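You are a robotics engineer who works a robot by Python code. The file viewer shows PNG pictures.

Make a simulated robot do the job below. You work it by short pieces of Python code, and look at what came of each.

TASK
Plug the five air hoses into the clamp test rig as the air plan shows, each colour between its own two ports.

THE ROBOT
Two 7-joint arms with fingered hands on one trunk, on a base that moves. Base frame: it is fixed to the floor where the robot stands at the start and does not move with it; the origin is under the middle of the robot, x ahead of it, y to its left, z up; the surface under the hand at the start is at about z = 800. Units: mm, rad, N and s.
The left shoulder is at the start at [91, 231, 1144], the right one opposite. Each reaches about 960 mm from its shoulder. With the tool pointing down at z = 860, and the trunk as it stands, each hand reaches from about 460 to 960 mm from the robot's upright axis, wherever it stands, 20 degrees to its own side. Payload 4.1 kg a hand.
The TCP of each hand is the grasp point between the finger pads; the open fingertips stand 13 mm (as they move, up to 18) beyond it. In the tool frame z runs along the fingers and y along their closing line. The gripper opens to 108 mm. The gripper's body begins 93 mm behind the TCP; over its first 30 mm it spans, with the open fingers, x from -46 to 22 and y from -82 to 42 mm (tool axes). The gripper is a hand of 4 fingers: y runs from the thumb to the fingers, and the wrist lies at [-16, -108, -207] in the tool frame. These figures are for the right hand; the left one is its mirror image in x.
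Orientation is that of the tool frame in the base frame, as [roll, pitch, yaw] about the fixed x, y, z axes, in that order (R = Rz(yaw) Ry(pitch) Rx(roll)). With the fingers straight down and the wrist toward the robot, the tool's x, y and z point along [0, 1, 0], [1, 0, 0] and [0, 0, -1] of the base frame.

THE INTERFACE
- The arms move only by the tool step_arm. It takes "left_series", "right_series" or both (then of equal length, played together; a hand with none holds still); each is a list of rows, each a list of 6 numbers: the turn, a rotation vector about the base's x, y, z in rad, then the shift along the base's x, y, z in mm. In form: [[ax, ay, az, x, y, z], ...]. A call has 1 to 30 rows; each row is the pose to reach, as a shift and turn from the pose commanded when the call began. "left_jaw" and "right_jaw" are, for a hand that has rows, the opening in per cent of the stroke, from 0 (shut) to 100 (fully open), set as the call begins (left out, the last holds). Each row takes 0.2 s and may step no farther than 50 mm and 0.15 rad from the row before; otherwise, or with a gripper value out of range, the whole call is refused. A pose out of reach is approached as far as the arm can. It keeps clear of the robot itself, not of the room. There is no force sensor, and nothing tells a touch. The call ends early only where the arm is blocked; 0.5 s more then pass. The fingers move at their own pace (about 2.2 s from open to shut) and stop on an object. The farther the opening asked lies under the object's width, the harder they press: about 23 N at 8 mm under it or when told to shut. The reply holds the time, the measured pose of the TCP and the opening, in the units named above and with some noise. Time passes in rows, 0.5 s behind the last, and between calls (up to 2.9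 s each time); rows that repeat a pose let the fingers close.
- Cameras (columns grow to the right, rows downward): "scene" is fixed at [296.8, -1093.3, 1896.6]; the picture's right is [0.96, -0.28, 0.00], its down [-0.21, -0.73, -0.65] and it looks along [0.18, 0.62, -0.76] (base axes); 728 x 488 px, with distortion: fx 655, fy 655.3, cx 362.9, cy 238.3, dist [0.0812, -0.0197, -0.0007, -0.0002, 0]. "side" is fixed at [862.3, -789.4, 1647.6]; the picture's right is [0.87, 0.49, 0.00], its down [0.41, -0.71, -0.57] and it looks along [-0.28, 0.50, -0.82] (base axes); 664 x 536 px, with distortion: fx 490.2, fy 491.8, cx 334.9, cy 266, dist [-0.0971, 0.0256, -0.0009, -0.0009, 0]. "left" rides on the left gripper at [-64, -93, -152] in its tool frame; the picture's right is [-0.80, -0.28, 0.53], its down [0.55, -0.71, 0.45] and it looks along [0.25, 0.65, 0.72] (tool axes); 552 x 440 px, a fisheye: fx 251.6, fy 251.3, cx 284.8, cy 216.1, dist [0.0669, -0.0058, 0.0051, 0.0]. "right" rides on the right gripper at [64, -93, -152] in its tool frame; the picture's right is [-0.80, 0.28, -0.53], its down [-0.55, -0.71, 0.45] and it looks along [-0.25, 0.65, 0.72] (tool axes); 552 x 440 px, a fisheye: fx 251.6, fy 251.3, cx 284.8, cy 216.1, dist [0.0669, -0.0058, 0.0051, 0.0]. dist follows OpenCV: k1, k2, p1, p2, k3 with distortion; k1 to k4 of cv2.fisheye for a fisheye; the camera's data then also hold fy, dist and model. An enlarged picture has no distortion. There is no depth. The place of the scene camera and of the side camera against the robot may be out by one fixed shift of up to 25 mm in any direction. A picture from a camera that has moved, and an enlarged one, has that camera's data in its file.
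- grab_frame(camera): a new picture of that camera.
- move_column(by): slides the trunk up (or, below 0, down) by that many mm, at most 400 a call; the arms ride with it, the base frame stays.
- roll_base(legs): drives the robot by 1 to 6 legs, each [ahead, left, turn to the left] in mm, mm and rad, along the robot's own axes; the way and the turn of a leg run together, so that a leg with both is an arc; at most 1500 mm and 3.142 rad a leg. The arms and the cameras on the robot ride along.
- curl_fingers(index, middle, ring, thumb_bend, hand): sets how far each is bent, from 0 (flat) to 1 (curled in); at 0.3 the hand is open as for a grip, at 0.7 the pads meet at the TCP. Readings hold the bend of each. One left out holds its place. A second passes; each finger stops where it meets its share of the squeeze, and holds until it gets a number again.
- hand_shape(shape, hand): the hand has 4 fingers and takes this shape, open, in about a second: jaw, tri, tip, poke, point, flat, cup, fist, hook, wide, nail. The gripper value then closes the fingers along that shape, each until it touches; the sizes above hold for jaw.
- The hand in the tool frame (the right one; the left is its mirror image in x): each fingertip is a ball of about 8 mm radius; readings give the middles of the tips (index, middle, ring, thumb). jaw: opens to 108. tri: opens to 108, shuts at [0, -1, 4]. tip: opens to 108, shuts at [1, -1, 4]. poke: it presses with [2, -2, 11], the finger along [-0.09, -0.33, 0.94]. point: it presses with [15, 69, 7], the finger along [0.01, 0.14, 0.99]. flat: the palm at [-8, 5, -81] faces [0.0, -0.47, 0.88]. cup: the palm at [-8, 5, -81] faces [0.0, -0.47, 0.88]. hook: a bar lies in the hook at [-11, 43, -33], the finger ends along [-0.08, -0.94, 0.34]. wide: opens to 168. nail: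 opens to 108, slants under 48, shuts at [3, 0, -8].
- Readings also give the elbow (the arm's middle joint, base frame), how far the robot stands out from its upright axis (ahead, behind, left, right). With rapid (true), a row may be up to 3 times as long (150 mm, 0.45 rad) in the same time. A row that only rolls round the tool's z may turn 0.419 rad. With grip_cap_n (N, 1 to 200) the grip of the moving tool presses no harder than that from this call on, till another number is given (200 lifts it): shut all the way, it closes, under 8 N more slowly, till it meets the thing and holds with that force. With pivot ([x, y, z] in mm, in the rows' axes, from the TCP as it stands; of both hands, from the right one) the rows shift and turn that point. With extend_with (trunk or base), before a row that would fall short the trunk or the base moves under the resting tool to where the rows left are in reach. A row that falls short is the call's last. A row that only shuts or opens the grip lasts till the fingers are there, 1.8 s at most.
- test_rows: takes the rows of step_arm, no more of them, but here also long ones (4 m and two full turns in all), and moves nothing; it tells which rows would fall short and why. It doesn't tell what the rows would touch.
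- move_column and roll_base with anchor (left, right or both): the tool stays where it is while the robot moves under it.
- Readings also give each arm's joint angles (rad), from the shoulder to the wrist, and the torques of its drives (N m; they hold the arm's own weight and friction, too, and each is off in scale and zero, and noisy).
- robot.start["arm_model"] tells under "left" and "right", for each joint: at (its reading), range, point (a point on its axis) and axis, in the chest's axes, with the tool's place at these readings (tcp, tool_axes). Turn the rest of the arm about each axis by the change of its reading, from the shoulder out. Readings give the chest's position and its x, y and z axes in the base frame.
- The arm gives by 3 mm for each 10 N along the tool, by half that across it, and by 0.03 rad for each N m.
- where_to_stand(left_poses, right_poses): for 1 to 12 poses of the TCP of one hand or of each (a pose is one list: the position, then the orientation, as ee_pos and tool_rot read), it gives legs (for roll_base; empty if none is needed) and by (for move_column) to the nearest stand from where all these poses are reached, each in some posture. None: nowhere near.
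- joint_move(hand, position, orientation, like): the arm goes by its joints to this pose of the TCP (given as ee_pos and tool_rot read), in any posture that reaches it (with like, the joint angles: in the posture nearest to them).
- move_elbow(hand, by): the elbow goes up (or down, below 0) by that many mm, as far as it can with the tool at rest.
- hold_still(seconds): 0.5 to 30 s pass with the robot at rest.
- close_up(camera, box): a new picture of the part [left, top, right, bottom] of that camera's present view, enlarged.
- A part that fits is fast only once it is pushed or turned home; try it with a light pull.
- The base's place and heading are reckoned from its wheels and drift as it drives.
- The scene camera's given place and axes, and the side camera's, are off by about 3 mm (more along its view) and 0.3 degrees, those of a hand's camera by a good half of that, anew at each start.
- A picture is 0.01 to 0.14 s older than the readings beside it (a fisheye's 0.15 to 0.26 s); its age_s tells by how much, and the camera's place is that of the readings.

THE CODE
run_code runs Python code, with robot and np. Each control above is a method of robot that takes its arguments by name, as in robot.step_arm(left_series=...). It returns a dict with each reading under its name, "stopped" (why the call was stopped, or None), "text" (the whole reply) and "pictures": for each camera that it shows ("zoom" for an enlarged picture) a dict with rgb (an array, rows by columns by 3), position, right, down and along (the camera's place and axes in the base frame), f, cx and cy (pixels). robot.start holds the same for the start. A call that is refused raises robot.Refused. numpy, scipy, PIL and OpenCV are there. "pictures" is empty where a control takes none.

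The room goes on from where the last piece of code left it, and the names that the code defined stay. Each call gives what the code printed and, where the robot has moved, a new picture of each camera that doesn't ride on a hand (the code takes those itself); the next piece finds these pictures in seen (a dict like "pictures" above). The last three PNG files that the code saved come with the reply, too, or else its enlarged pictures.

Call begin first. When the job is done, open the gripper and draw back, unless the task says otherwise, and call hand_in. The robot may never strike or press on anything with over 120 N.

Request:
begin()

```text
The code runs in /workdir/runs/start0.
clock: 0.0
left_ee_pos: [674.6, -26.4, 1054.4]
left_tool_rot: [-3.139, -0.003, 1.57]
left_grip_width: 107.7
left_shape: jaw
left_bend: [0.3, 0.3, 0.3, 0.3]
left_fingertips: [[-9.3, 61.1, 4.2], [9.7, 62.5, 3.7], [28.7, 61.7, 0.3], [7.8, -60.8, 2.0]]
left_joint angles: [1.794, 0.658, -1.306, 1.422, -1.868, 1.401, -1.963]
left_joint torques: [25.61, 8.56, 10.63, -2.49, 0.18, -0.33, 0.09]
left_elbow: [448.4, 307.2, 1260.9]
right_ee_pos: [445.8, -525.2, 1073.0]
right_tool_rot: [-3.138, -0.001, 1.57]
right_grip_width: 107.9
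right_shape: jaw
right_bend: [0.3, 0.3, 0.3, 0.3]
right_fingertips: [[9.1, 61.7, 4.1], [-9.7, 62.3, 3.3], [-28.4, 62.0, -0.4], [-7.1, -61.2, 2.2]]
right_joint angles: [0.264, 2.566, -0.874, 2.035, -0.129, 0.391, 2.325]
right_joint torques: [6.31, 14.02, 5.85, -3.97, 0.83, -0.39, -0.19]
right_elbow: [34.5, -468.3, 1425.7]
trunk travel left (down, up): [-625.0, 315.0]
robot x, y, heading: [-3.5, 0.8, -0.001]
stands out: [756.0, 289.0, 372.0, 646.0]
chest position: [3.5, -1.7, 1118.5]
chest axes: [[1.0, 0.0, -0.0034], [0.0, 1.0, 0.0017], [0.0034, -0.0017, 1.0]]
at 0 s; pictures: scene, side
```

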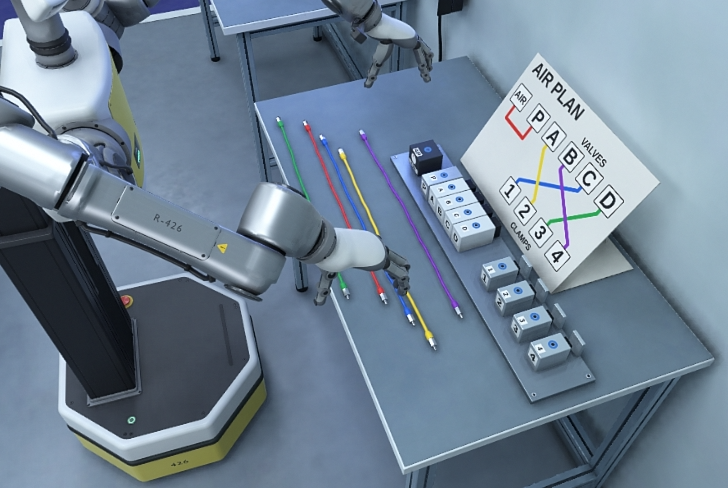

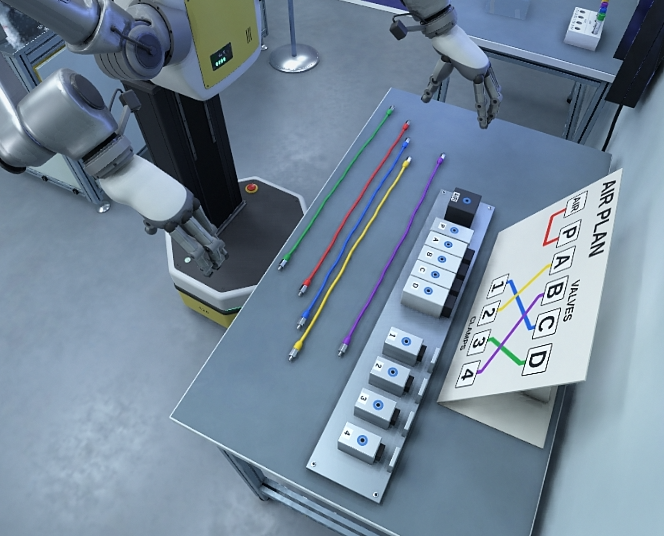

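```python
import numpy as np, cv2
from PIL import Image
print(robot.start.keys())
for k,v in robot.start['pictures'].items():
    print(k,{a:b for a,b in v.items() if a!='rgb'})
print(robot.start['arm_model'])
def sv(p,n):
    Image.fromarray(np.asarray(p['rgb']).astype(np.uint8)).save(n)
r=robot.close_up(camera='side',box=[430,160,640,420]); sv(r['pictures']['zoom'],'a.png')
print({a:b for a,b in r['pictures']['zoom'].items() if a!='rgb'}, r['pictures']['zoom']['rgb'].shape)
r=robot.close_up(camera='side',box=[260,240,380,370]); sv(r['pictures']['zoom'],'b.png')
r=robot.close_up(camera='side',box=[380,170,500,330]); sv(r['pictures']['zoom'],'c.png')
```

```text
dict_keys(['stopped', 'text', 'clock', 'left_ee_pos', 'left_tool_rot', 'left_grip_width', 'left_shape', 'left_bend', 'left_fingertips', 'left_joint angles', 'left_joint torques', 'left_elbow', 'right_ee_pos', 'right_tool_rot', 'right_grip_width', 'right_shape', 'right_bend', 'right_fingertips', 'right_joint angles', 'right_joint torques', 'right_elbow', 'trunk travel left (down, up)', 'robot x, y, heading', 'stands out', 'chest position', 'chest axes', 'pictures', 'arm_model'])
scene {'position': array([  296.8, -1093.3,  1896.6]), 'right': array([ 0.9608, -0.2773,  0.    ]), 'down': array([-0.2107, -0.73  , -0.6502]), 'along': array([ 0.1803,  0.6247, -0.7598]), 'f': 655.0, 'cx': 362.9, 'cy': 238.3, 'fy': 655.3, 'dist': array([ 0.0812, -0.0197, -0.0007, -0.0002,  0.    ]), 'model': 'radial', 'age_s': 0.09}
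right {'position': array([ 353.9, -462.8, 1226.2]), 'right': array([ 0.2838, -0.7976,  0.5323]), 'down': array([-0.7064, -0.5493, -0.4464]), 'along': array([ 0.6485, -0.2494, -0.7193]), 'f': 251.6, 'cx': 284.8, 'cy': 216.1, 'fy': 251.3, 'dist': array([ 0.0669, -0.0058,  0.0051,  0.    ]), 'model': 'fisheye', 'age_s': 0.231}
left {'position': array([ 580.6,  -90.8, 1207.1]), 'right': array([-0.2826, -0.7976, -0.533 ]), 'down': array([-0.7076,  0.5485, -0.4455]), 'along': array([ 0.6476,  0.2511, -0.7194]), 'f': 251.6, 'cx': 284.8, 'cy': 216.1, 'fy': 251.3, 'dist': array([ 0.0669, -0.0058,  0.0051,  0.    ]), 'model': 'fisheye', 'age_s': 0.174}
side {'position': array([ 862.3, -789.4, 1647.6]), 'right': array([0.8692, 0.4945, 0.    ]), 'down': array([ 0.4058, -0.7133, -0.5715]), 'along': array([-0.2826,  0.4967, -0.8206]), 'f': 490.2, 'cx': 334.9, 'cy': 266.0, 'fy': 491.8, 'dist': array([-0.0971,  0.0256, -0.0009, -0.0009,  0.    ]), 'model': 'radial', 'age_s': 0.065}
{'left': {'at': [1.79455, 0.65886, -1.30481, 1.42332, -1.8675, 1.40063, -1.96402], 'range': [[-1.15192, 2.96706], [-0.40143, 2.56563], [-2.56563, 2.56563], [0.03491, 2.51327], [-2.86234, 2.86234], [-2.00713, 2.00713], [-3.00197, 3.00197]], 'point': [[66.2, 167.5, 0.2], [87.4, 233.3, 25.6], [192.1, 264.8, 60.6], [445.1, 308.1, 144.0], [514.9, 225.0, 163.5], [557.4, -4.4, 148.7], [590.8, -4.5, 104.9]], 'axis': [[0.001, -0.9558, -0.2939], [-0.2251, -0.2866, 0.9312], [-0.9119, -0.2746, -0.3049], [0.3074, 0.0352, -0.9509], [-0.403, 0.9101, -0.0965], [0.7345, 0.3845, 0.5592], [-0.6064, 0.0019, 0.7952]], 'slides': [False, False, False, False, False, False, False], 'tcp': [666.8, -21.1, -57.6], 'tool_axes': [[-0.0001, 1.0, -0.0024], [1.0, 0.0001, 0.0057], [0.0057, -0.0024, -1.0]]}, 'right': {'at': [0.26372, 2.56476,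 -0.87389, 2.03523, -0.13003, 0.39078, 2.32548], 'range': [[-1.15192, 2.96706], [-0.40143, 2.56563], [-2.56563, 2.56563], [0.03491, 2.51327], [-2.86234, 2.86234], [-2.00713, 2.00713], [-3.00197, 3.00197]], 'point': [[66.2, -163.8, 0.8], [71.9, -237.2, 1.7], [52.4, -300.4, 95.5], [31.4, -466.5, 307.2], [118.7, -519.8, 266.0], [328.9, -537.7, 165.4], [362.3, -537.8, 121.6]], 'axis': [[-0.001, -0.9548, 0.2971], [-0.9646, -0.0775, -0.2522], [-0.1695, -0.5505, 0.8174], [0.6099, 0.5929, 0.5258], [0.7681, -0.2789, -0.5764], [0.5794, 0.6858, 0.4403], [0.6064, -0.0018, -0.7952]], 'slides': [False, False, False, False, False, False, False], 'tcp': [438.3, -521.9, -41.0], 'tool_axes': [[0.0002, 1.0, -0.0021], [1.0, -0.0002, 0.0058], [0.0058, -0.0021, -1.0]]}}
{'position': array([ 862.3, -789.4, 1647.6]), 'right': array([0.8692, 0.4945, 0.    ]), 'down': array([ 0.4058, -0.7133, -0.5715]), 'along': array([-0.2826,  0.4967, -0.8206]), 'f': 969.6, 'cx': -48.2, 'cy': 217.3, 'age_s': 0.065} (536, 664, 3)
at 0 s; pictures: a.png, b.png, c.png
```

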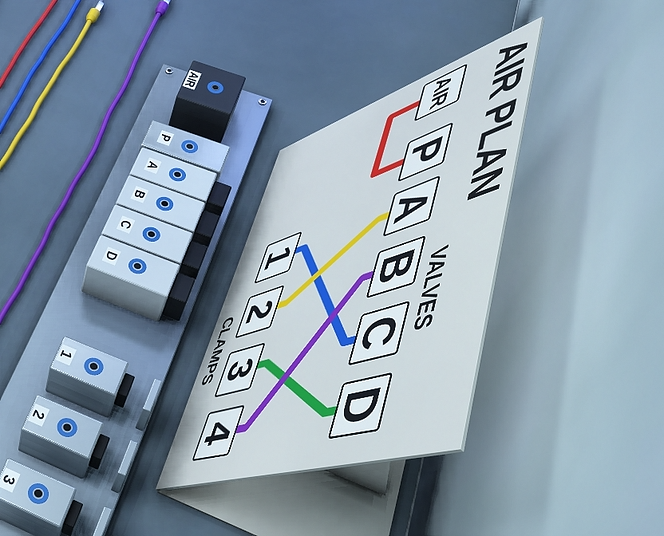

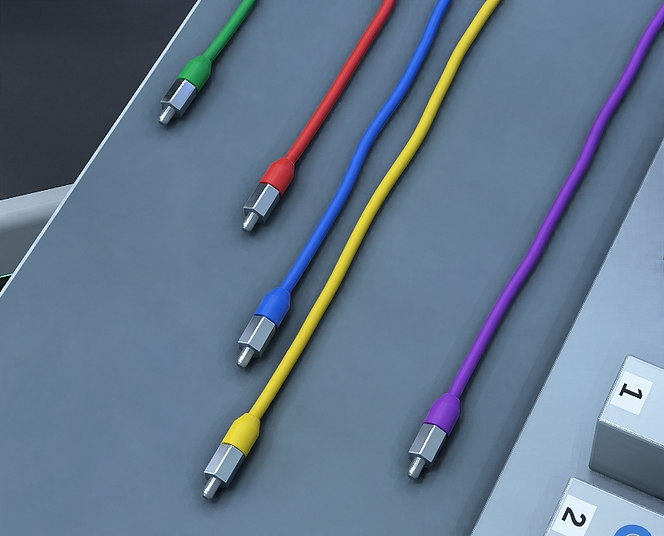

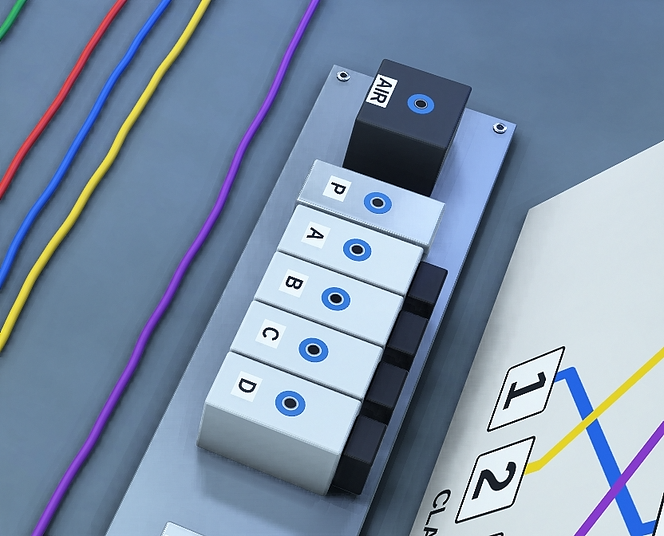

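```python
from scipy.spatial.transform import Rotation as Rot
def ray(p,u,v):
    fx=p['f']; fy=p.get('fy',fx)
    m=p.get('model')
    if 'dist' in p and m=='fisheye':
        K=np.array([[fx,0,p['cx']],[0,fy,p['cy']],[0,0,1.]])
        x,y=cv2.fisheye.undistortPoints(np.array([[[u,v]]],float),K,np.array(p['dist'],float))[0,0]
    elif 'dist' in p and m=='radial':
        K=np.array([[fx,0,p['cx']],[0,fy,p['cy']],[0,0,1.]])
        x,y=cv2.undistortPoints(np.array([[[u,v]]],float),K,np.array(p['dist'],float))[0,0]
    else:
        x=(u-p['cx'])/fx; y=(v-p['cy'])/fy
    d=x*np.array(p['right'])+y*np.array(p['down'])+np.array(p['along'])
    return np.array(p['position'],float), d/np.linalg.norm(d)
def proj(p,X):
    X=np.atleast_2d(np.array(X,float))-p['position']
    c=np.stack([X@p['right'],X@p['down'],X@p['along']],1)
    fx=p['f']; fy=p.get('fy',fx); m=p.get('model')
    K=np.array([[fx,0,p['cx']],[0,fy,p['cy']],[0,0,1.]])
    if 'dist' in p and m=='fisheye':
        r=np.hypot(c[:,0],c[:,1]); th=np.arctan2(r,c[:,2]); k=p['dist']
        td=th*(1+k[0]*th**2+k[1]*th**4+k[2]*th**6+k[3]*th**8)
        s=td/np.maximum(r,1e-9)
        o=np.stack([fx*c[:,0]*s+p['cx'],fy*c[:,1]*s+p['cy']],1)
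    elif 'dist' in p and m=='radial':
        o=cv2.projectPoints(c.reshape(-1,1,3),np.zeros(3),np.zeros(3),K,np.array(p['dist'],float))[0].reshape(-1,2)
    else:
        o=np.stack([fx*c[:,0]/c[:,2]+p['cx'],fy*c[:,1]/c[:,2]+p['cy']],1)
    return o if len(o)>1 else o[0]
def onz(p,u,v,z):
    o,d=ray(p,u,v); return o+d*(z-o[2])/d[2]
def tri(rays):
    A=np.zeros((3,3)); b=np.zeros(3)
    for o,d in rays:
        M=np.eye(3)-np.outer(d,d); A+=M; b+=M@o
    X=np.linalg.solve(A,b)
    return X,[float(np.linalg.norm(np.cross(X-o,d))) for o,d in rays]
np.set_printoptions(precision=2,suppress=True,linewidth=160)
def zoom(cam,box,name=None):
    p=robot.close_up(camera=cam,box=[int(round(b)) for b in box])['pictures']['zoom']
    if name: sv(p,name)
    return p
Z={}
Z['sc1']=zoom('scene',[385,130,525,260],'a.png')
Z['sc2']=zoom('scene',[460,245,610,410],'b.png')
Z['sd2']=zoom('side',[300,315,450,505],'c.png')
```

```text
at 0 s; pictures: a.png, b.png, c.png
```

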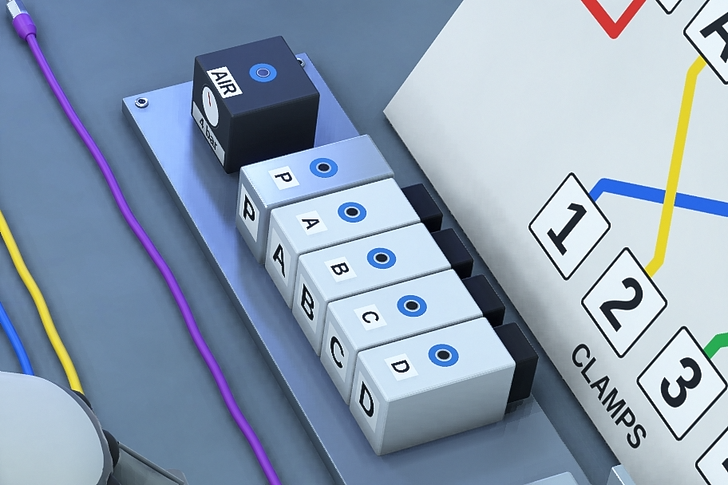

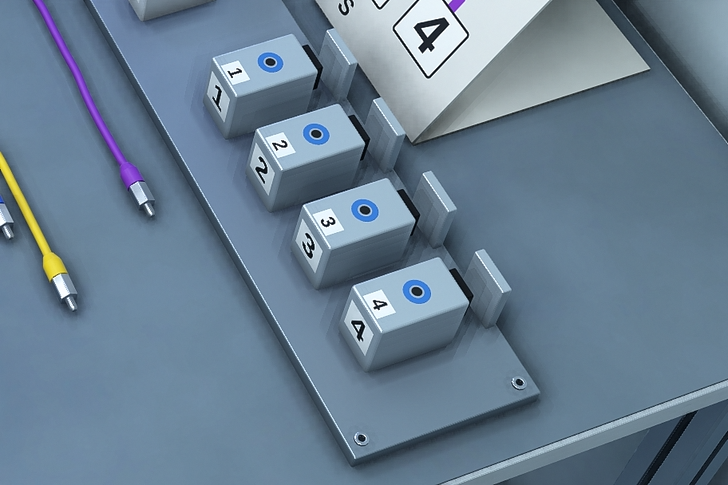

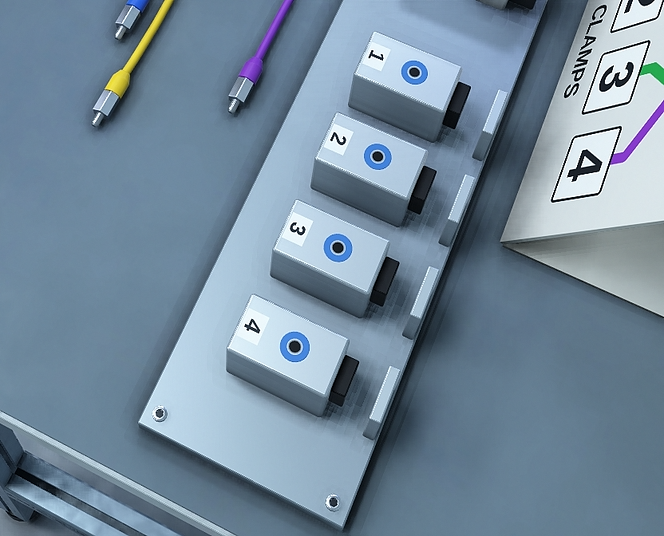

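```python
Z['sd1']=zoom('side',[380,170,500,330])
sc={'AIR':('sc1',262.5,72.5),'P':('sc1',323.5,168),'A':('sc1',352,212),'B':('sc1',381.5,258),'C':('sc1',411.5,306),'D':('sc1',443,355),
    '1':('sc2',270.5,62),'2':('sc2',316,134),'3':('sc2',365,210),'4':('sc2',416,291.5)}
sd={'AIR':('sd1',421,103.5),'P':('sd1',377.5,202.5),'A':('sd1',357,250),'B':('sd1',336,299),'C':('sd1',313.5,350),'D':('sd1',290,403),
    '1':('sd2',414,72),'2':('sd2',377.5,156),'3':('sd2',338,247.5),'4':('sd2',295,346.5)}
port0={}
for k in sc:
    X,e=tri([ray(Z[sc[k][0]],*sc[k][1:]),ray(Z[sd[k][0]],*sd[k][1:])]); port0[k]=X; print(k,X,np.round(e,1))
Z['sd3']=zoom('side',[365,95,465,185],'a.png')
Z['sc3']=zoom('scene',[260,100,390,190],'b.png')
l=robot.grab_frame(camera='left')['pictures']['left']; r=robot.grab_frame(camera='right')['pictures']['right']
Image.fromarray(np.hstack([l['rgb'],r['rgb']])).save('c.png')
```

```text
AIR [757.86 -35.81 876.14] [0.1 0.1]
P [ 764.02 -125.96  876.33] [0.3 0.3]
A [ 766.9  -165.8   876.35] [0. 0.]
B [ 769.85 -205.31  876.07] [0. 0.]
C [ 772.47 -244.86  875.64] [0.1 0.1]
D [ 775.1  -284.78  876.08] [0.1 0.1]
1 [ 783.12 -399.71  876.43] [0.2 0.2]
2 [ 787.54 -461.9   875.58] [0.4 0.4]
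3 [ 792.14 -524.61  875.55] [0.3 0.3]
4 [ 796.49 -586.85  874.26] [0.2 0.2]
at 0 s; pictures: a.png, b.png, c.png
```

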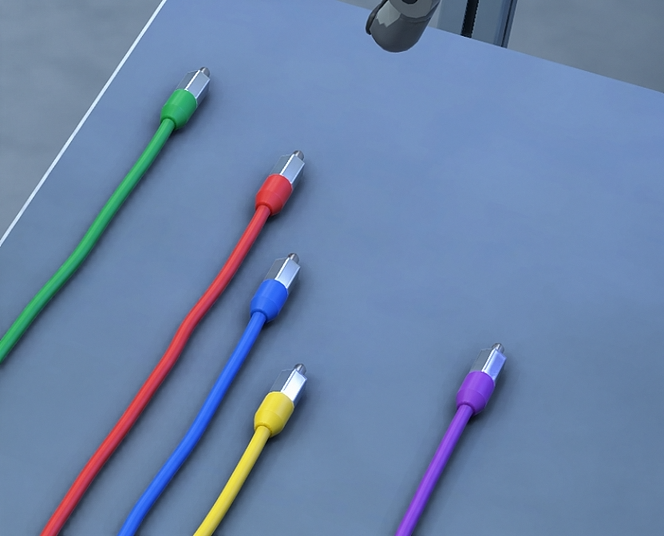

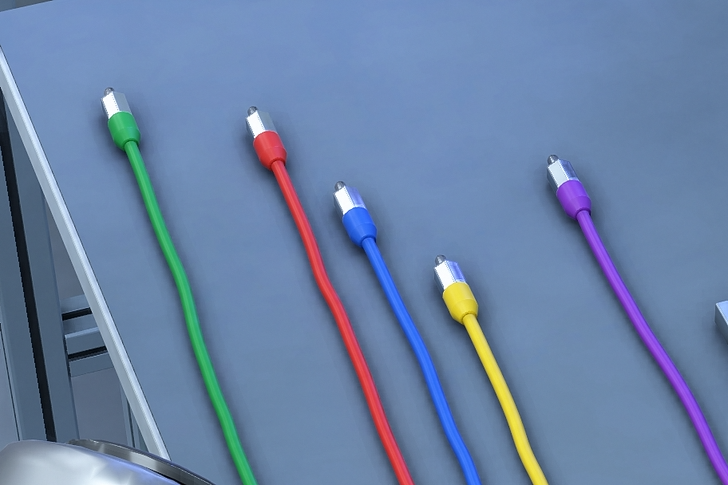

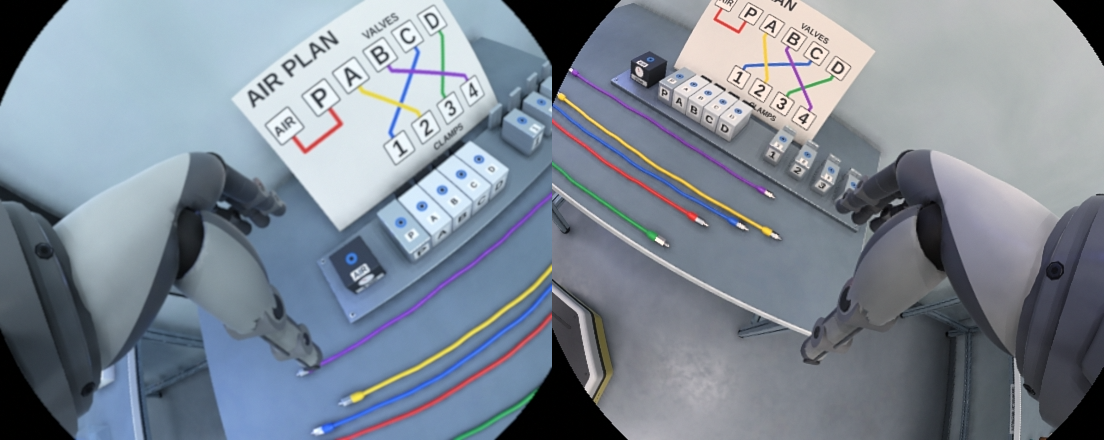

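```python
# far ends: tip, and boot/hose junction
far={'green':((109,90),(131,143),(205,70),(168,122)),'red':((253,109),(278,164),(298,153),(263,208)),'blue':((340,184),(368,239),(293,256),(258,316)),'yellow':((440,258),(469,317),(301,367),(263,431)),'purple':((552,157),(583,213),(498,346),(465,409))}
for k,(a,b,c,d) in far.items():
    X,e=tri([ray(Z['sc3'],*a),ray(Z['sd3'],*c)]); Y,e2=tri([ray(Z['sc3'],*b),ray(Z['sd3'],*d)])
    print(k,X,Y,np.linalg.norm(X-Y).round(1),np.round(e,1),np.round(e2,1))
Z['sd4']=zoom('side',[275,318,365,368],'a.png')
Z['sc4']=zoom('scene',[395,295,475,355],'b.png')
S=robot.start['pictures']
for n,a,b in [('board top L',(538,52),(621,169)),('board top R',(660,182),(585,380)),('board bot L',(461,159),(497,234)),('board bot R',(552,292),(438,402)),('table NL',(255,103),(391,89)),('table NR',(403,469),(171,417))]:
    print(n,*tri([ray(S['scene'],*a),ray(S['side'],*b)]))
```

```text
green [456.3  244.66 821.12] [458.35 201.85 822.28] 42.9 [0.3 0.3] [0.1 0.1]
red [518.53 210.86 822.14] [520.84 168.82 822.34] 42.1 [0.3 0.3] [0.4 0.4]
blue [545.22 147.61 821.68] [548.23 105.74 822.13] 42.0 [0.2 0.2] [0.4 0.4]
yellow [576.88  87.03 820.42] [579.17  44.65 820.73] 42.4 [0.2 0.2] [0.2 0.2]
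purple [644.34 138.73 821.71] [647.04  96.39 822.04] 42.4 [0.1 0.1] [0.1 0.1]
board top L [ 992.47  -27.7  1080.98] [2.0192479968276347, 2.0192479968274]
board top R [1024.11 -441.08 1079.07] [0.13550784364042245, 0.13550784364032936]
board bot L [842.76 -45.92 830.13] [2.4349553374161115, 2.4349553374160426]
board bot R [ 876.1  -451.53  823.2 ] [0.2596340289552274, 0.2596340289552489]
table NL [411.38 325.29 811.13] [1.3957860736155479, 1.3957860736159997]
table NR [ 480.01 -701.01  801.3 ] [0.20052397461380533, 0.20052397461405985]
at 0 s; pictures: a.png, b.png
```

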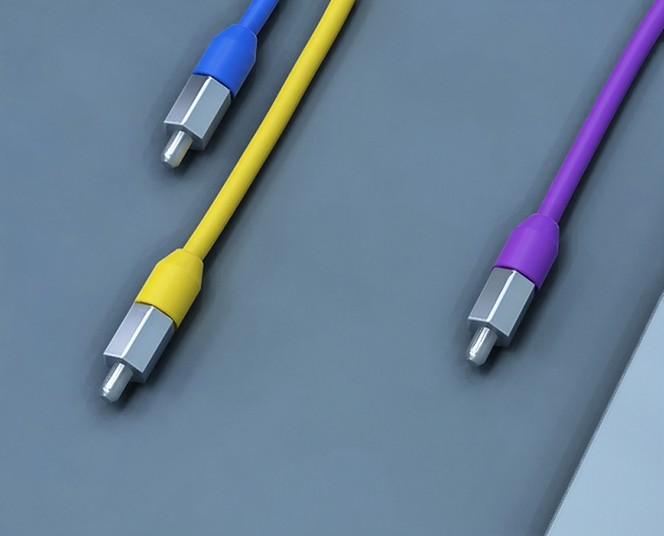

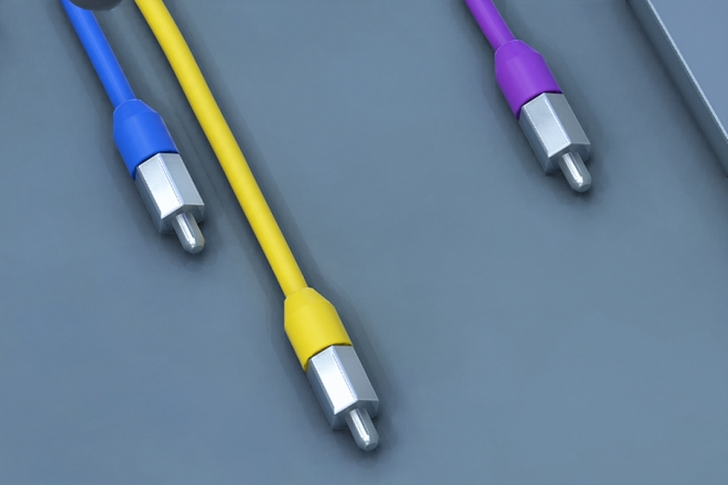

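```python
import time
pts=[((108,397),(369,445)),((122,366),(356,413)),((156,315),(328,360)),((192,255),(297,293))]
P=[tri([ray(Z['sd4'],*a),ray(Z['sc4'],*b)]) for a,b in pts]
for X,e in P: print(X,np.round(e,2),np.linalg.norm(X-P[0][0]).round(1))
print('mm/px', np.dot(P[1][0]-Z['sd4']['position'],Z['sd4']['along'])/Z['sd4']['f'], np.dot(P[1][0]-Z['sc4']['position'],Z['sc4']['along'])/Z['sc4']['f'])
zero=[[0,0,0,0,0,0]]
ims=[]
def around(cam,X,half,name=None):
    p=S[cam]; u,v=proj(p,X)
    H,W=p['rgb'].shape[:2]
    hx=half; hy=half*H/W
    u=min(max(u,hx),W-hx); v=min(max(v,hy),H-hy)
    return zoom(cam,[u-hx,v-hy,u+hx,v+hy],name)
r=robot.hand_shape(shape='tip',hand='right'); print(r['text'])
r=robot.step_arm(right_series=zero*3,right_jaw=13); print(r['right_fingertips'],r['right_bend'],r['right_grip_width'])
r=robot.hold_still(seconds=1.5); print(r['right_fingertips'],r['right_bend'],r['right_grip_width'])
X=np.array(r['right_ee_pos'])+[0,0,50]
around('side',X,70,'a.png'); around('scene',X,70,'b.png'); sv(robot.grab_frame(camera='right')['pictures']['right'],'c.png')
```

```text
[ 608.09 -510.17  816.6 ] [0.18 0.18] 0.0
[ 607.43 -502.4   819.03] [0.3 0.3] 8.2
[ 606.71 -485.7   816.77] [0.31 0.31] 24.5
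[ 605.83 -466.95  817.43] [0.09 0.09] 43.3
mm/px 0.24878523769367245 0.23423915269910536
clock: 0.9
left_ee_pos: [675.0, -26.2, 1054.4]
left_tool_rot: [-3.139, -0.003, 1.57]
left_grip_width: 107.7
left_shape: jaw
left_bend: [0.3, 0.3, 0.3, 0.3]
left_fingertips: [[-9.3, 61.1, 4.2], [9.7, 62.5, 3.7], [28.7, 61.7, 0.3], [7.8, -60.8, 2.0]]
left_joint angles: [1.794, 0.658, -1.306, 1.421, -1.868, 1.401, -1.967]
left_joint torques: [25.43, 7.68, 10.67, -2.6, 0.21, -0.36, 0.06]
left_elbow: [448.4, 307.2, 1260.9]
right_ee_pos: [445.3, -524.7, 1072.8]
right_tool_rot: [-3.138, -0.001, 1.57]
right_grip_width: 100.0
right_shape: tip
right_bend: [0.31, 0.9, 0.93, 0.31]
right_fingertips: [[0.2, 60.5, 3.6], [-10.1, -4.0, -46.1], [-27.6, -8.0, -57.4], [-7.1, -61.2, 2.2]]
right_joint angles: [0.264, 2.566, -0.874, 2.037, -0.129, 0.391, 2.327]
right_joint torques: [6.07, 14.41, 6.09, -4.14, 0.84, -0.32, -0.15]
right_elbow: [35.3, -470.0, 1427.8]
trunk travel left (down, up): [-625.0, 315.0]
robot x, y, heading: [-3.5, 0.8, -0.001]
stands out: [756.0, 289.0, 372.0, 645.0]
chest position: [3.4, -1.6, 1118.5]
chest axes: [[1.0, 0.0, -0.0033], [0.0, 1.0, 0.0016], [0.0033, -0.0016, 1.0]]
[[0.9, 14.5, 4.2], [-8.7, -3.7, -51.6], [-26.8, -7.9, -60.1], [-0.3, -15.9, 2.9]] [0.65, 0.93, 0.95, 0.64] 15.9
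[[0.9, 14.5, 4.2], [-8.7, -3.7, -51.6], [-26.8, -7.9, -60.1], [-0.3, -15.9, 2.9]] [0.65, 0.93, 0.95, 0.64] 15.9
at 6 s; pictures: scene, side, a.png, b.png, c.png
```

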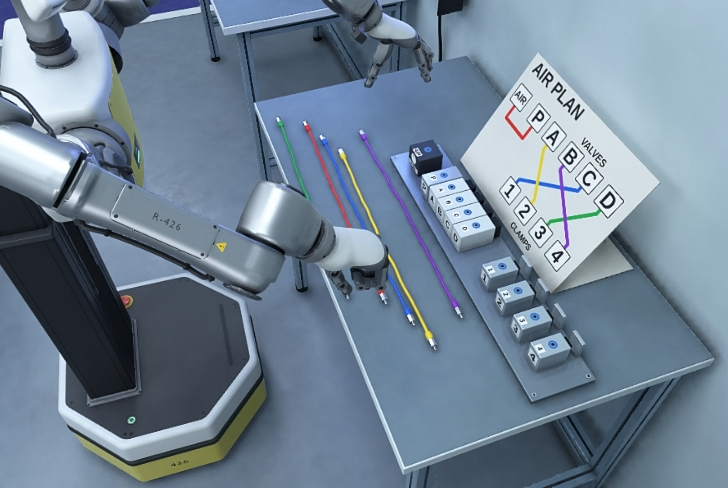

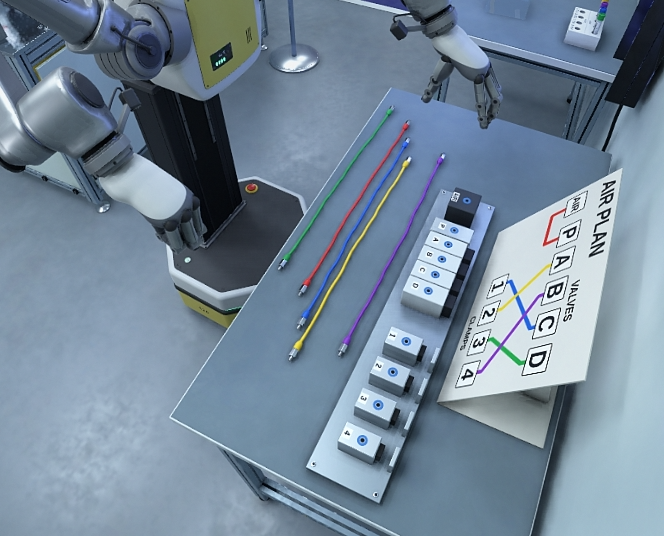

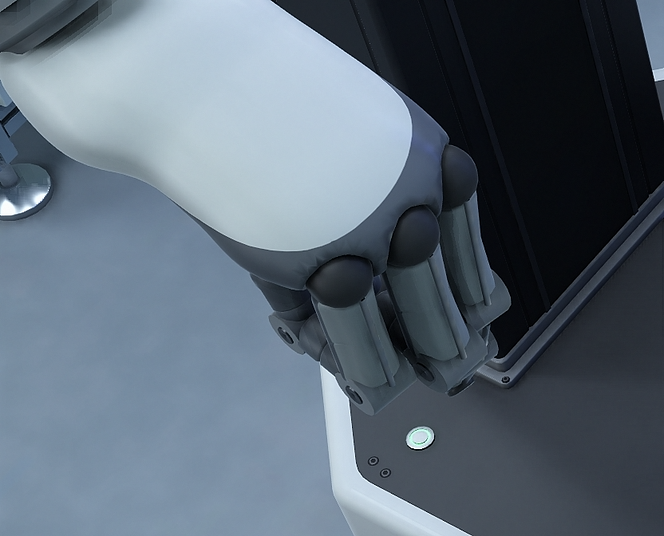

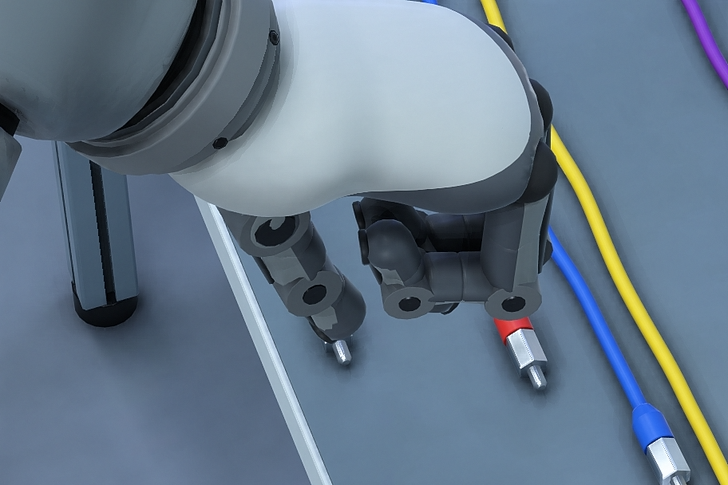

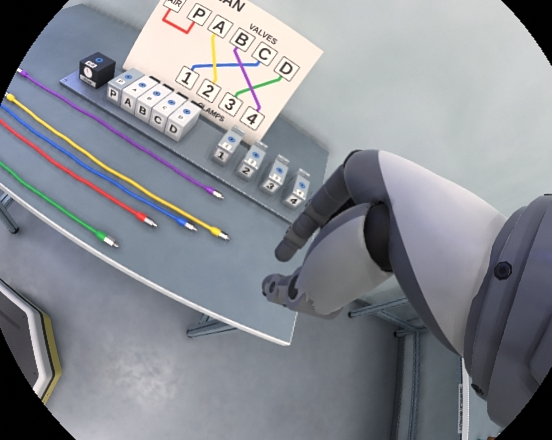

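```python
from scipy.spatial.transform import Slerp
last={}
def upd(r):
    last.update({k:v for k,v in r.items() if k not in('pictures',)})
    if r.get('stopped'): print('STOPPED:',r['stopped'])
    return r
upd(r)
def meas(h,r=None):
    r=r or last
    return np.array(r[h+'_ee_pos'],float), Rot.from_euler('xyz',r[h+'_tool_rot']).as_matrix()
cmd={h:meas(h) for h in('left','right')}
def sync():
    for h in('left','right'): cmd[h]=meas(h)
def rv(R): return Rot.from_matrix(R).as_rotvec()
def RV(v): return Rot.from_rotvec(v).as_matrix()
def Rx(d): return RV([np.radians(d),0,0])
def Ry(d): return RV([0,np.radians(d),0])
def Rz(d): return RV([0,0,np.radians(d)])
R0=np.array([[0,1,0],[1,0,0],[0,0,-1.]]).T
def interp(a,b,n):
    w=rv(b[1]@a[1].T)
    return [(a[0]+(b[0]-a[0])*i/n, RV(w*i/n)@a[1]) for i in range(1,n+1)]
def rows_of(h,poses):
    p0,Q0=cmd[h]
    return [[float(x) for x in np.r_[rv(Q@Q0.T),p-p0]] for p,Q in poses]
def play(paths,**kw):
    n=len(next(iter(paths.values()))); i=0; r=None
    while i<n:
        j=min(n,i+30)
        args={h+'_series':rows_of(h,P[i:j]) for h,P in paths.items()}
        r=upd(robot.step_arm(**args,**kw))
        if r.get('stopped'):
            print(r['text'][:600])
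            for h in paths: cmd[h]=meas(h)
            return r
        for h,P in paths.items(): cmd[h]=(np.array(P[j-1][0]),np.array(P[j-1][1]))
        i=j
    return r
def nsteps(a,b,mm,rad):
    return max(1,int(np.ceil(max(np.linalg.norm(b[0]-a[0])/mm,np.linalg.norm(rv(b[1]@a[1].T))/rad))))
def move(left=None,right=None,mm=30,rad=0.1,hold=0,**kw):
    T={h:(np.array(t[0],float),t[1] if t[1] is not None else cmd[h][1]) for h,t in(('left',left),('right',right)) if t is not None}
    n=max(nsteps(cmd[h],T[h],mm,rad) for h in T)
    return play({h:interp(cmd[h],T[h],n)+[T[h]]*hold for h in T},**kw)
def shift(left=None,right=None,**kw):
    return move(left=None if left is None else (cmd['left'][0]+np.array(left,float),None),right=None if right is None else (cmd['right'][0]+np.array(right,float),None),**kw)
def test(left=None,right=None,n=10):
    T={h:(np.array(t[0],float),t[1]) for h,t in(('left',left),('right',right)) if t is not None}
    r=robot.test_rows(**{h+'_series':rows_of(h,interp(cmd[h],T[h],n)) for h in T})
    return r
def st():
    for h in('left','right'):
        p,Q=meas(h); print(h,p,'err',p-cmd[h][0],'rot err deg',np.degrees(rv(Q@cmd[h][1].T)),'w',last[h+'_grip_width'],'q',last[h+'_joint angles'],'elb',last[h+'_elbow'])
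    print('base',last['robot x, y, heading'],'chest',last['chest position'],'t',last['clock'])
def grab(cam,name=None):
    p=robot.grab_frame(camera=cam)['pictures'][cam]
    if name: sv(p,name)
    return p
def tile(ps,name,cols=2):
    ims=[np.asarray(p['rgb'] if isinstance(p,dict) else p).astype(np.uint8) for p in ps]
    H=max(i.shape[0] for i in ims); W=max(i.shape[1] for i in ims)
    rows=(len(ims)+cols-1)//cols
    o=np.zeros((H*rows,W*cols,3),np.uint8)
    for k,i in enumerate(ims): o[k//cols*H:k//cols*H+i.shape[0],k%cols*W:k%cols*W+i.shape[1]]=i
    Image.fromarray(o).save(name)
upd(robot.hand_shape(shape='tip',hand='left'))
shift(left=[0,0,0],left_jaw=12,hold=3)
print(last['left_fingertips'],last['left_grip_width'])
X=meas('left')[0]+[0,0,40]
around('side',X,60,'a.png'); around('scene',X,60,'b.png')
```

```text
[[-0.9, 14.0, 4.9], [10.0, -3.7, -49.3], [26.2, -8.2, -60.6], [-0.1, -15.1, 3.3]] 12.5
at 10 s; pictures: scene, side, a.png, b.png
```

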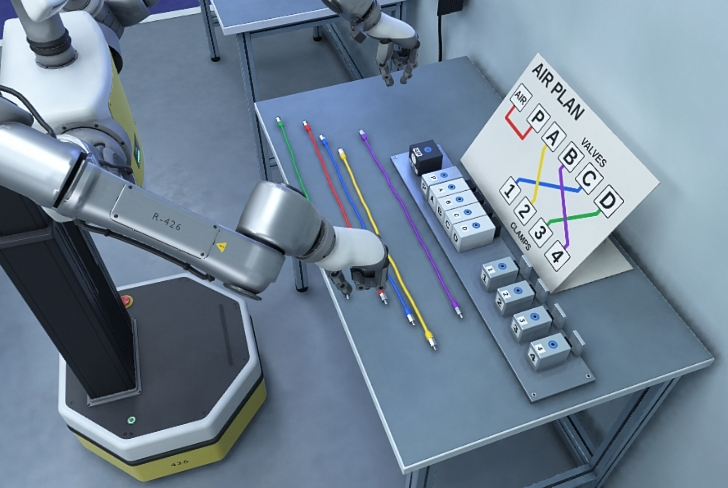

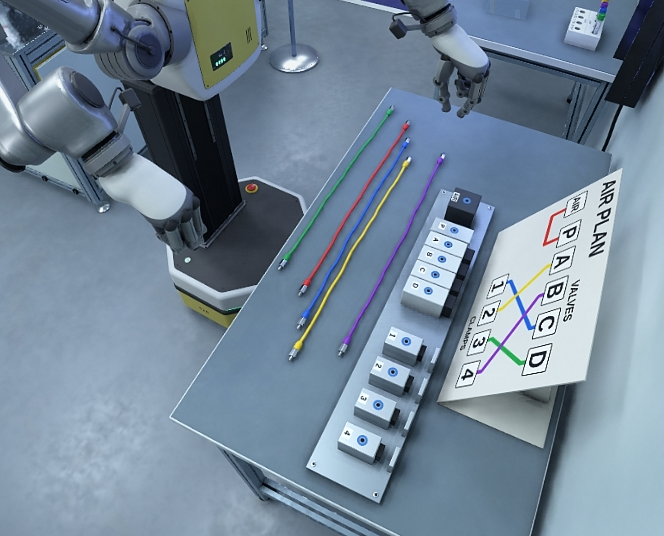

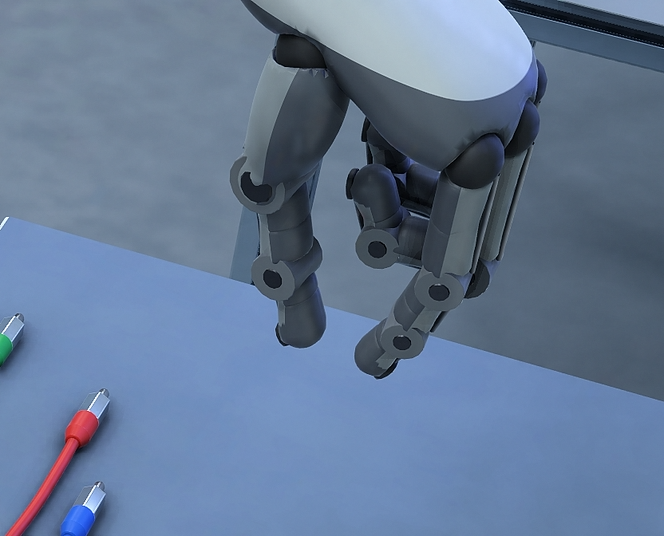

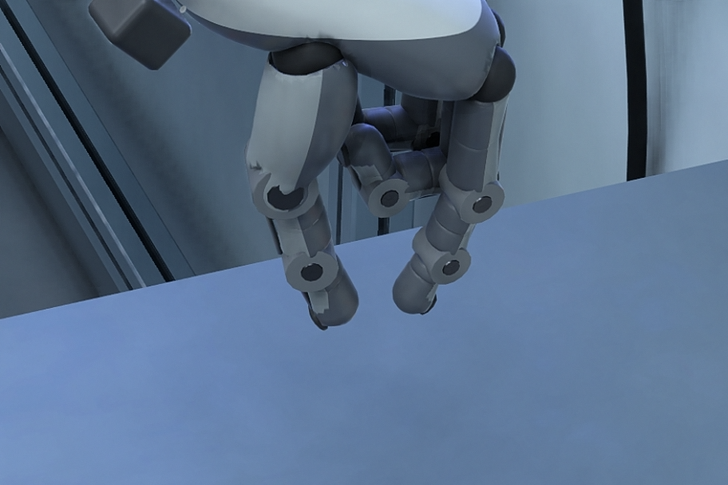

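```python
def look(cam,X,half,name=None,full=None):
    p=full or (S[cam] if cam in('scene','side') else grab(cam))
    u,v=proj(p,X); H,W=p['rgb'].shape[:2]
    hx=half; hy=half*H/W
    u=min(max(u,hx),W-hx); v=min(max(v,hy),H-hy)
    return zoom(cam,[u-hx,v-hy,u+hx,v+hy],name)
Z['l1']=look('left',port0['P'],90,'a.png')
Z['r1']=look('right',port0['2'],70,'b.png')
Z['r2']=look('right',port0['A'],70,'c.png')
for k in('l1','r1','r2'):
    print({a:b for a,b in Z[k].items() if a!='rgb'})
    print({n:proj(Z[k],X).round(0).tolist() for n,X in port0.items()})
```

```text
{'position': array([ 578.7,  -89.1, 1208.6]), 'right': array([-0.29, -0.8 , -0.53]), 'down': array([-0.71,  0.55, -0.44]), 'along': array([ 0.65,  0.25, -0.72]), 'f': 616.1, 'cx': -37.4, 'cy': 282.5, 'age_s': 0.167}
{'AIR': [103.0, 368.0], 'P': [234.0, 277.0], 'A': [296.0, 233.0], 'B': [360.0, 188.0], 'C': [428.0, 142.0], 'D': [500.0, 91.0], '1': [730.0, -70.0], '2': [870.0, -166.0], '3': [1023.0, -274.0], '4': [1189.0, -387.0]}
{'position': array([ 351.9, -461. , 1227.2]), 'right': array([ 0.28, -0.8 ,  0.53]), 'down': array([-0.71, -0.55, -0.45]), 'along': array([ 0.65, -0.25, -0.72]), 'f': 894.9, 'cx': 393.6, 'cy': 546.8, 'age_s': 0.224}
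{'AIR': [-502.0, -245.0], 'P': [-297.0, -105.0], 'A': [-214.0, -49.0], 'B': [-135.0, 5.0], 'C': [-61.0, 57.0], 'D': [10.0, 105.0], '1': [198.0, 233.0], '2': [289.0, 296.0], '3': [376.0, 355.0], '4': [455.0, 411.0]}
{'position': array([ 351.9, -461. , 1227.2]), 'right': array([ 0.28, -0.8 ,  0.53]), 'down': array([-0.71, -0.55, -0.45]), 'along': array([ 0.65, -0.25, -0.72]), 'f': 540.6, 'cx': 714.5, 'cy': 697.9, 'age_s': 0.224}
{'AIR': [173.0, 219.0], 'P': [297.0, 304.0], 'A': [348.0, 338.0], 'B': [395.0, 371.0], 'C': [440.0, 402.0], 'D': [483.0, 431.0], '1': [596.0, 508.0], '2': [651.0, 546.0], '3': [704.0, 582.0], '4': [751.0, 616.0]}
at 10 s; pictures: a.png, b.png, c.png
```

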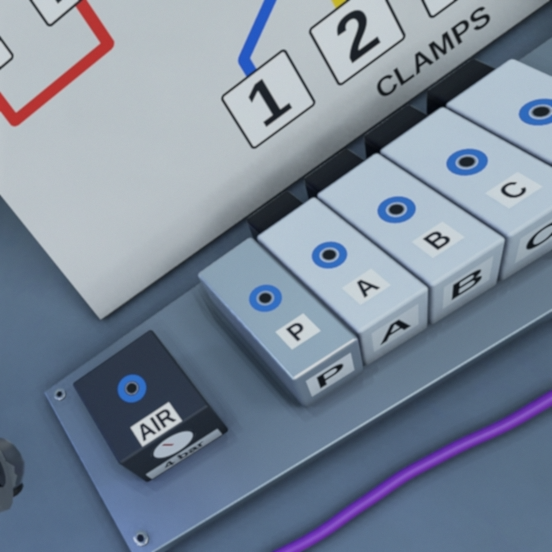

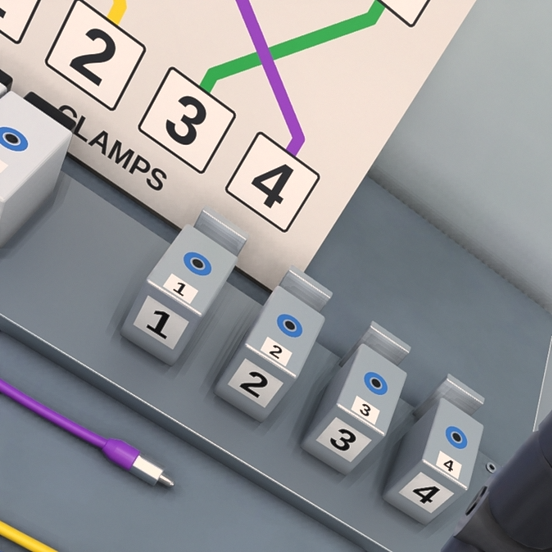

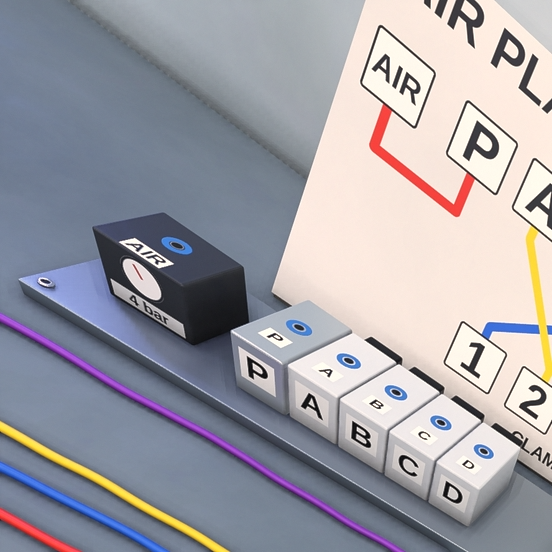

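```python
L={'AIR':(131.5,388),'P':(265,298),'A':(329,254.5),'B':(396.5,209),'C':(467,161.5),'D':(542,111.5)}
R2={'AIR':(177,245.5),'P':(299.5,327),'A':(349,361),'B':(396.5,392.5),'C':(440.5,422.5),'D':(483,451.5)}
R1={'D':(11,138),'1':(197.5,263.5),'2':(289.5,325),'3':(375.5,383.5),'4':(456,437.5)}
ds=[]
for k in L:
    X,e=tri([ray(Z['l1'],*L[k]),ray(Z['r2'],*R2[k])]); print(k,X,X-port0[k],np.round(e,1)); ds.append(X-port0[k])
SH=np.mean(ds,0); print(SH)
for k in R1:
    print(k,onz(Z['r1'],*R1[k],port0[k][2]+SH[2])-port0[k])
```

```text
AIR [745.55 -44.3  865.07] [-12.31  -8.5  -11.07] [2.8 2.8]
P [ 751.3  -134.49  865.71] [-12.73  -8.52 -10.61] [3. 3.]
A [ 753.92 -174.52  865.41] [-12.98  -8.73 -10.93] [2.7 2.7]
B [ 756.36 -214.63  865.89] [-13.49  -9.32 -10.17] [2.8 2.8]
C [ 758.44 -254.16  866.28] [-14.03  -9.3   -9.36] [2.5 2.5]
D [ 760.55 -294.01  866.47] [-14.55  -9.23  -9.61] [2.4 2.4]
[-13.35  -8.93 -10.29]
D [ -9.6   -9.03 -10.29]
1 [-10.25  -9.2  -10.29]
2 [ -9.11  -9.66 -10.29]
3 [ -9.89 -10.1  -10.29]
4 [ -8.3  -11.25 -10.29]
at 10 s; pictures: none, as the robot has not moved
```

```python
SH=np.array([-11.5,-9.2,-11.0])
def unit(v): v=np.array(v,float); return v/np.linalg.norm(v)
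def ori(h,t,n,al):
    t=unit(t); n=np.array(n,float); n=unit(n-t*(n@t)); a=np.radians(al)
    z=np.sin(a)*t+np.cos(a)*n
    x=(-np.cos(a)*t+np.sin(a)*n) if h=='right' else (np.cos(a)*t-np.sin(a)*n)
    return np.stack([x,np.cross(z,x),z],1)
def ins_ori(h,psi,al):
    s=1 if h=='right' else -1; a=np.radians(4+s*psi)
    return ori(h,[0,0,-1],[np.cos(a),np.sin(a),0],al)
def pose6(p,Q): return [float(x) for x in np.r_[p,Rot.from_matrix(Q).as_euler('xyz')]]
TY=unit([-0.07,1,0])
for n,(u,v) in dict(green=(283,266),red=(303,291),blue=(301,324),yellow=(293,355),purple=(343,351)).items():
    print(n,onz(S['side'],u,v,818)+SH)
AL=45
pl=(np.array([445,215,810.]),ori('left',TY,[0,0,-1],AL)); pr=(np.array([470,-275,810.]),ori('right',-TY,[0,0,-1],AL))
il=(port0['D']+SH+[0,0,12],ins_ori('left',30,AL)); ir=(port0['3']+SH+[0,0,12],ins_ori('right',30,AL))
for a,b in(([pl],[pr]),([il],[ir]),([pl,il],[pr,ir])):
    r=robot.where_to_stand(left_poses=[pose6(*x) for x in a],right_poses=[pose6(*x) for x in b]); print(r['text'])
print(test(left=(pl[0]+[0,0,100],pl[1]))['text']); print(test(right=(pr[0]+[0,0,100],pr[1]))['text'])
```

```text
green [ 472.   -349.43  807.  ]
red [ 539.78 -380.5   807.  ]
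blue [ 575.38 -445.37  807.  ]
yellow [ 596.47 -507.27  807.  ]
purple [ 672.39 -454.75  807.  ]
legs: []
by: 0.0
legs: [[75.0, -150.0, 0.0]]
by: 0.0
legs: [[75.0, -150.0, 0.0]]
by: 0.0
every row is in reach
left fingertips at the last pose, as now bent (base frame): [[456.0, 222.0, 908.0], [441.0, 189.0, 955.0], [436.0, 194.0, 974.0], [428.0, 219.0, 910.0]]
right hand would fall short: row 3, 4, 5, 6, 7, 8, 9, 10 (row 3: joint 2, 7 at its end (1 is at the shoulder); short by 30.0 mm and 0.087 rad; another posture of the arm reaches the last pose; with extend_with the robot looks for a place from which the rows are in reach)
right fingertips at the last pose, as now bent (base frame): [[483.0, -277.0, 906.0], [463.0, -247.0, 952.0], [459.0, -254.0, 971.0], [453.0, -280.0, 908.0]]
at 10 s; pictures: scene, side
```

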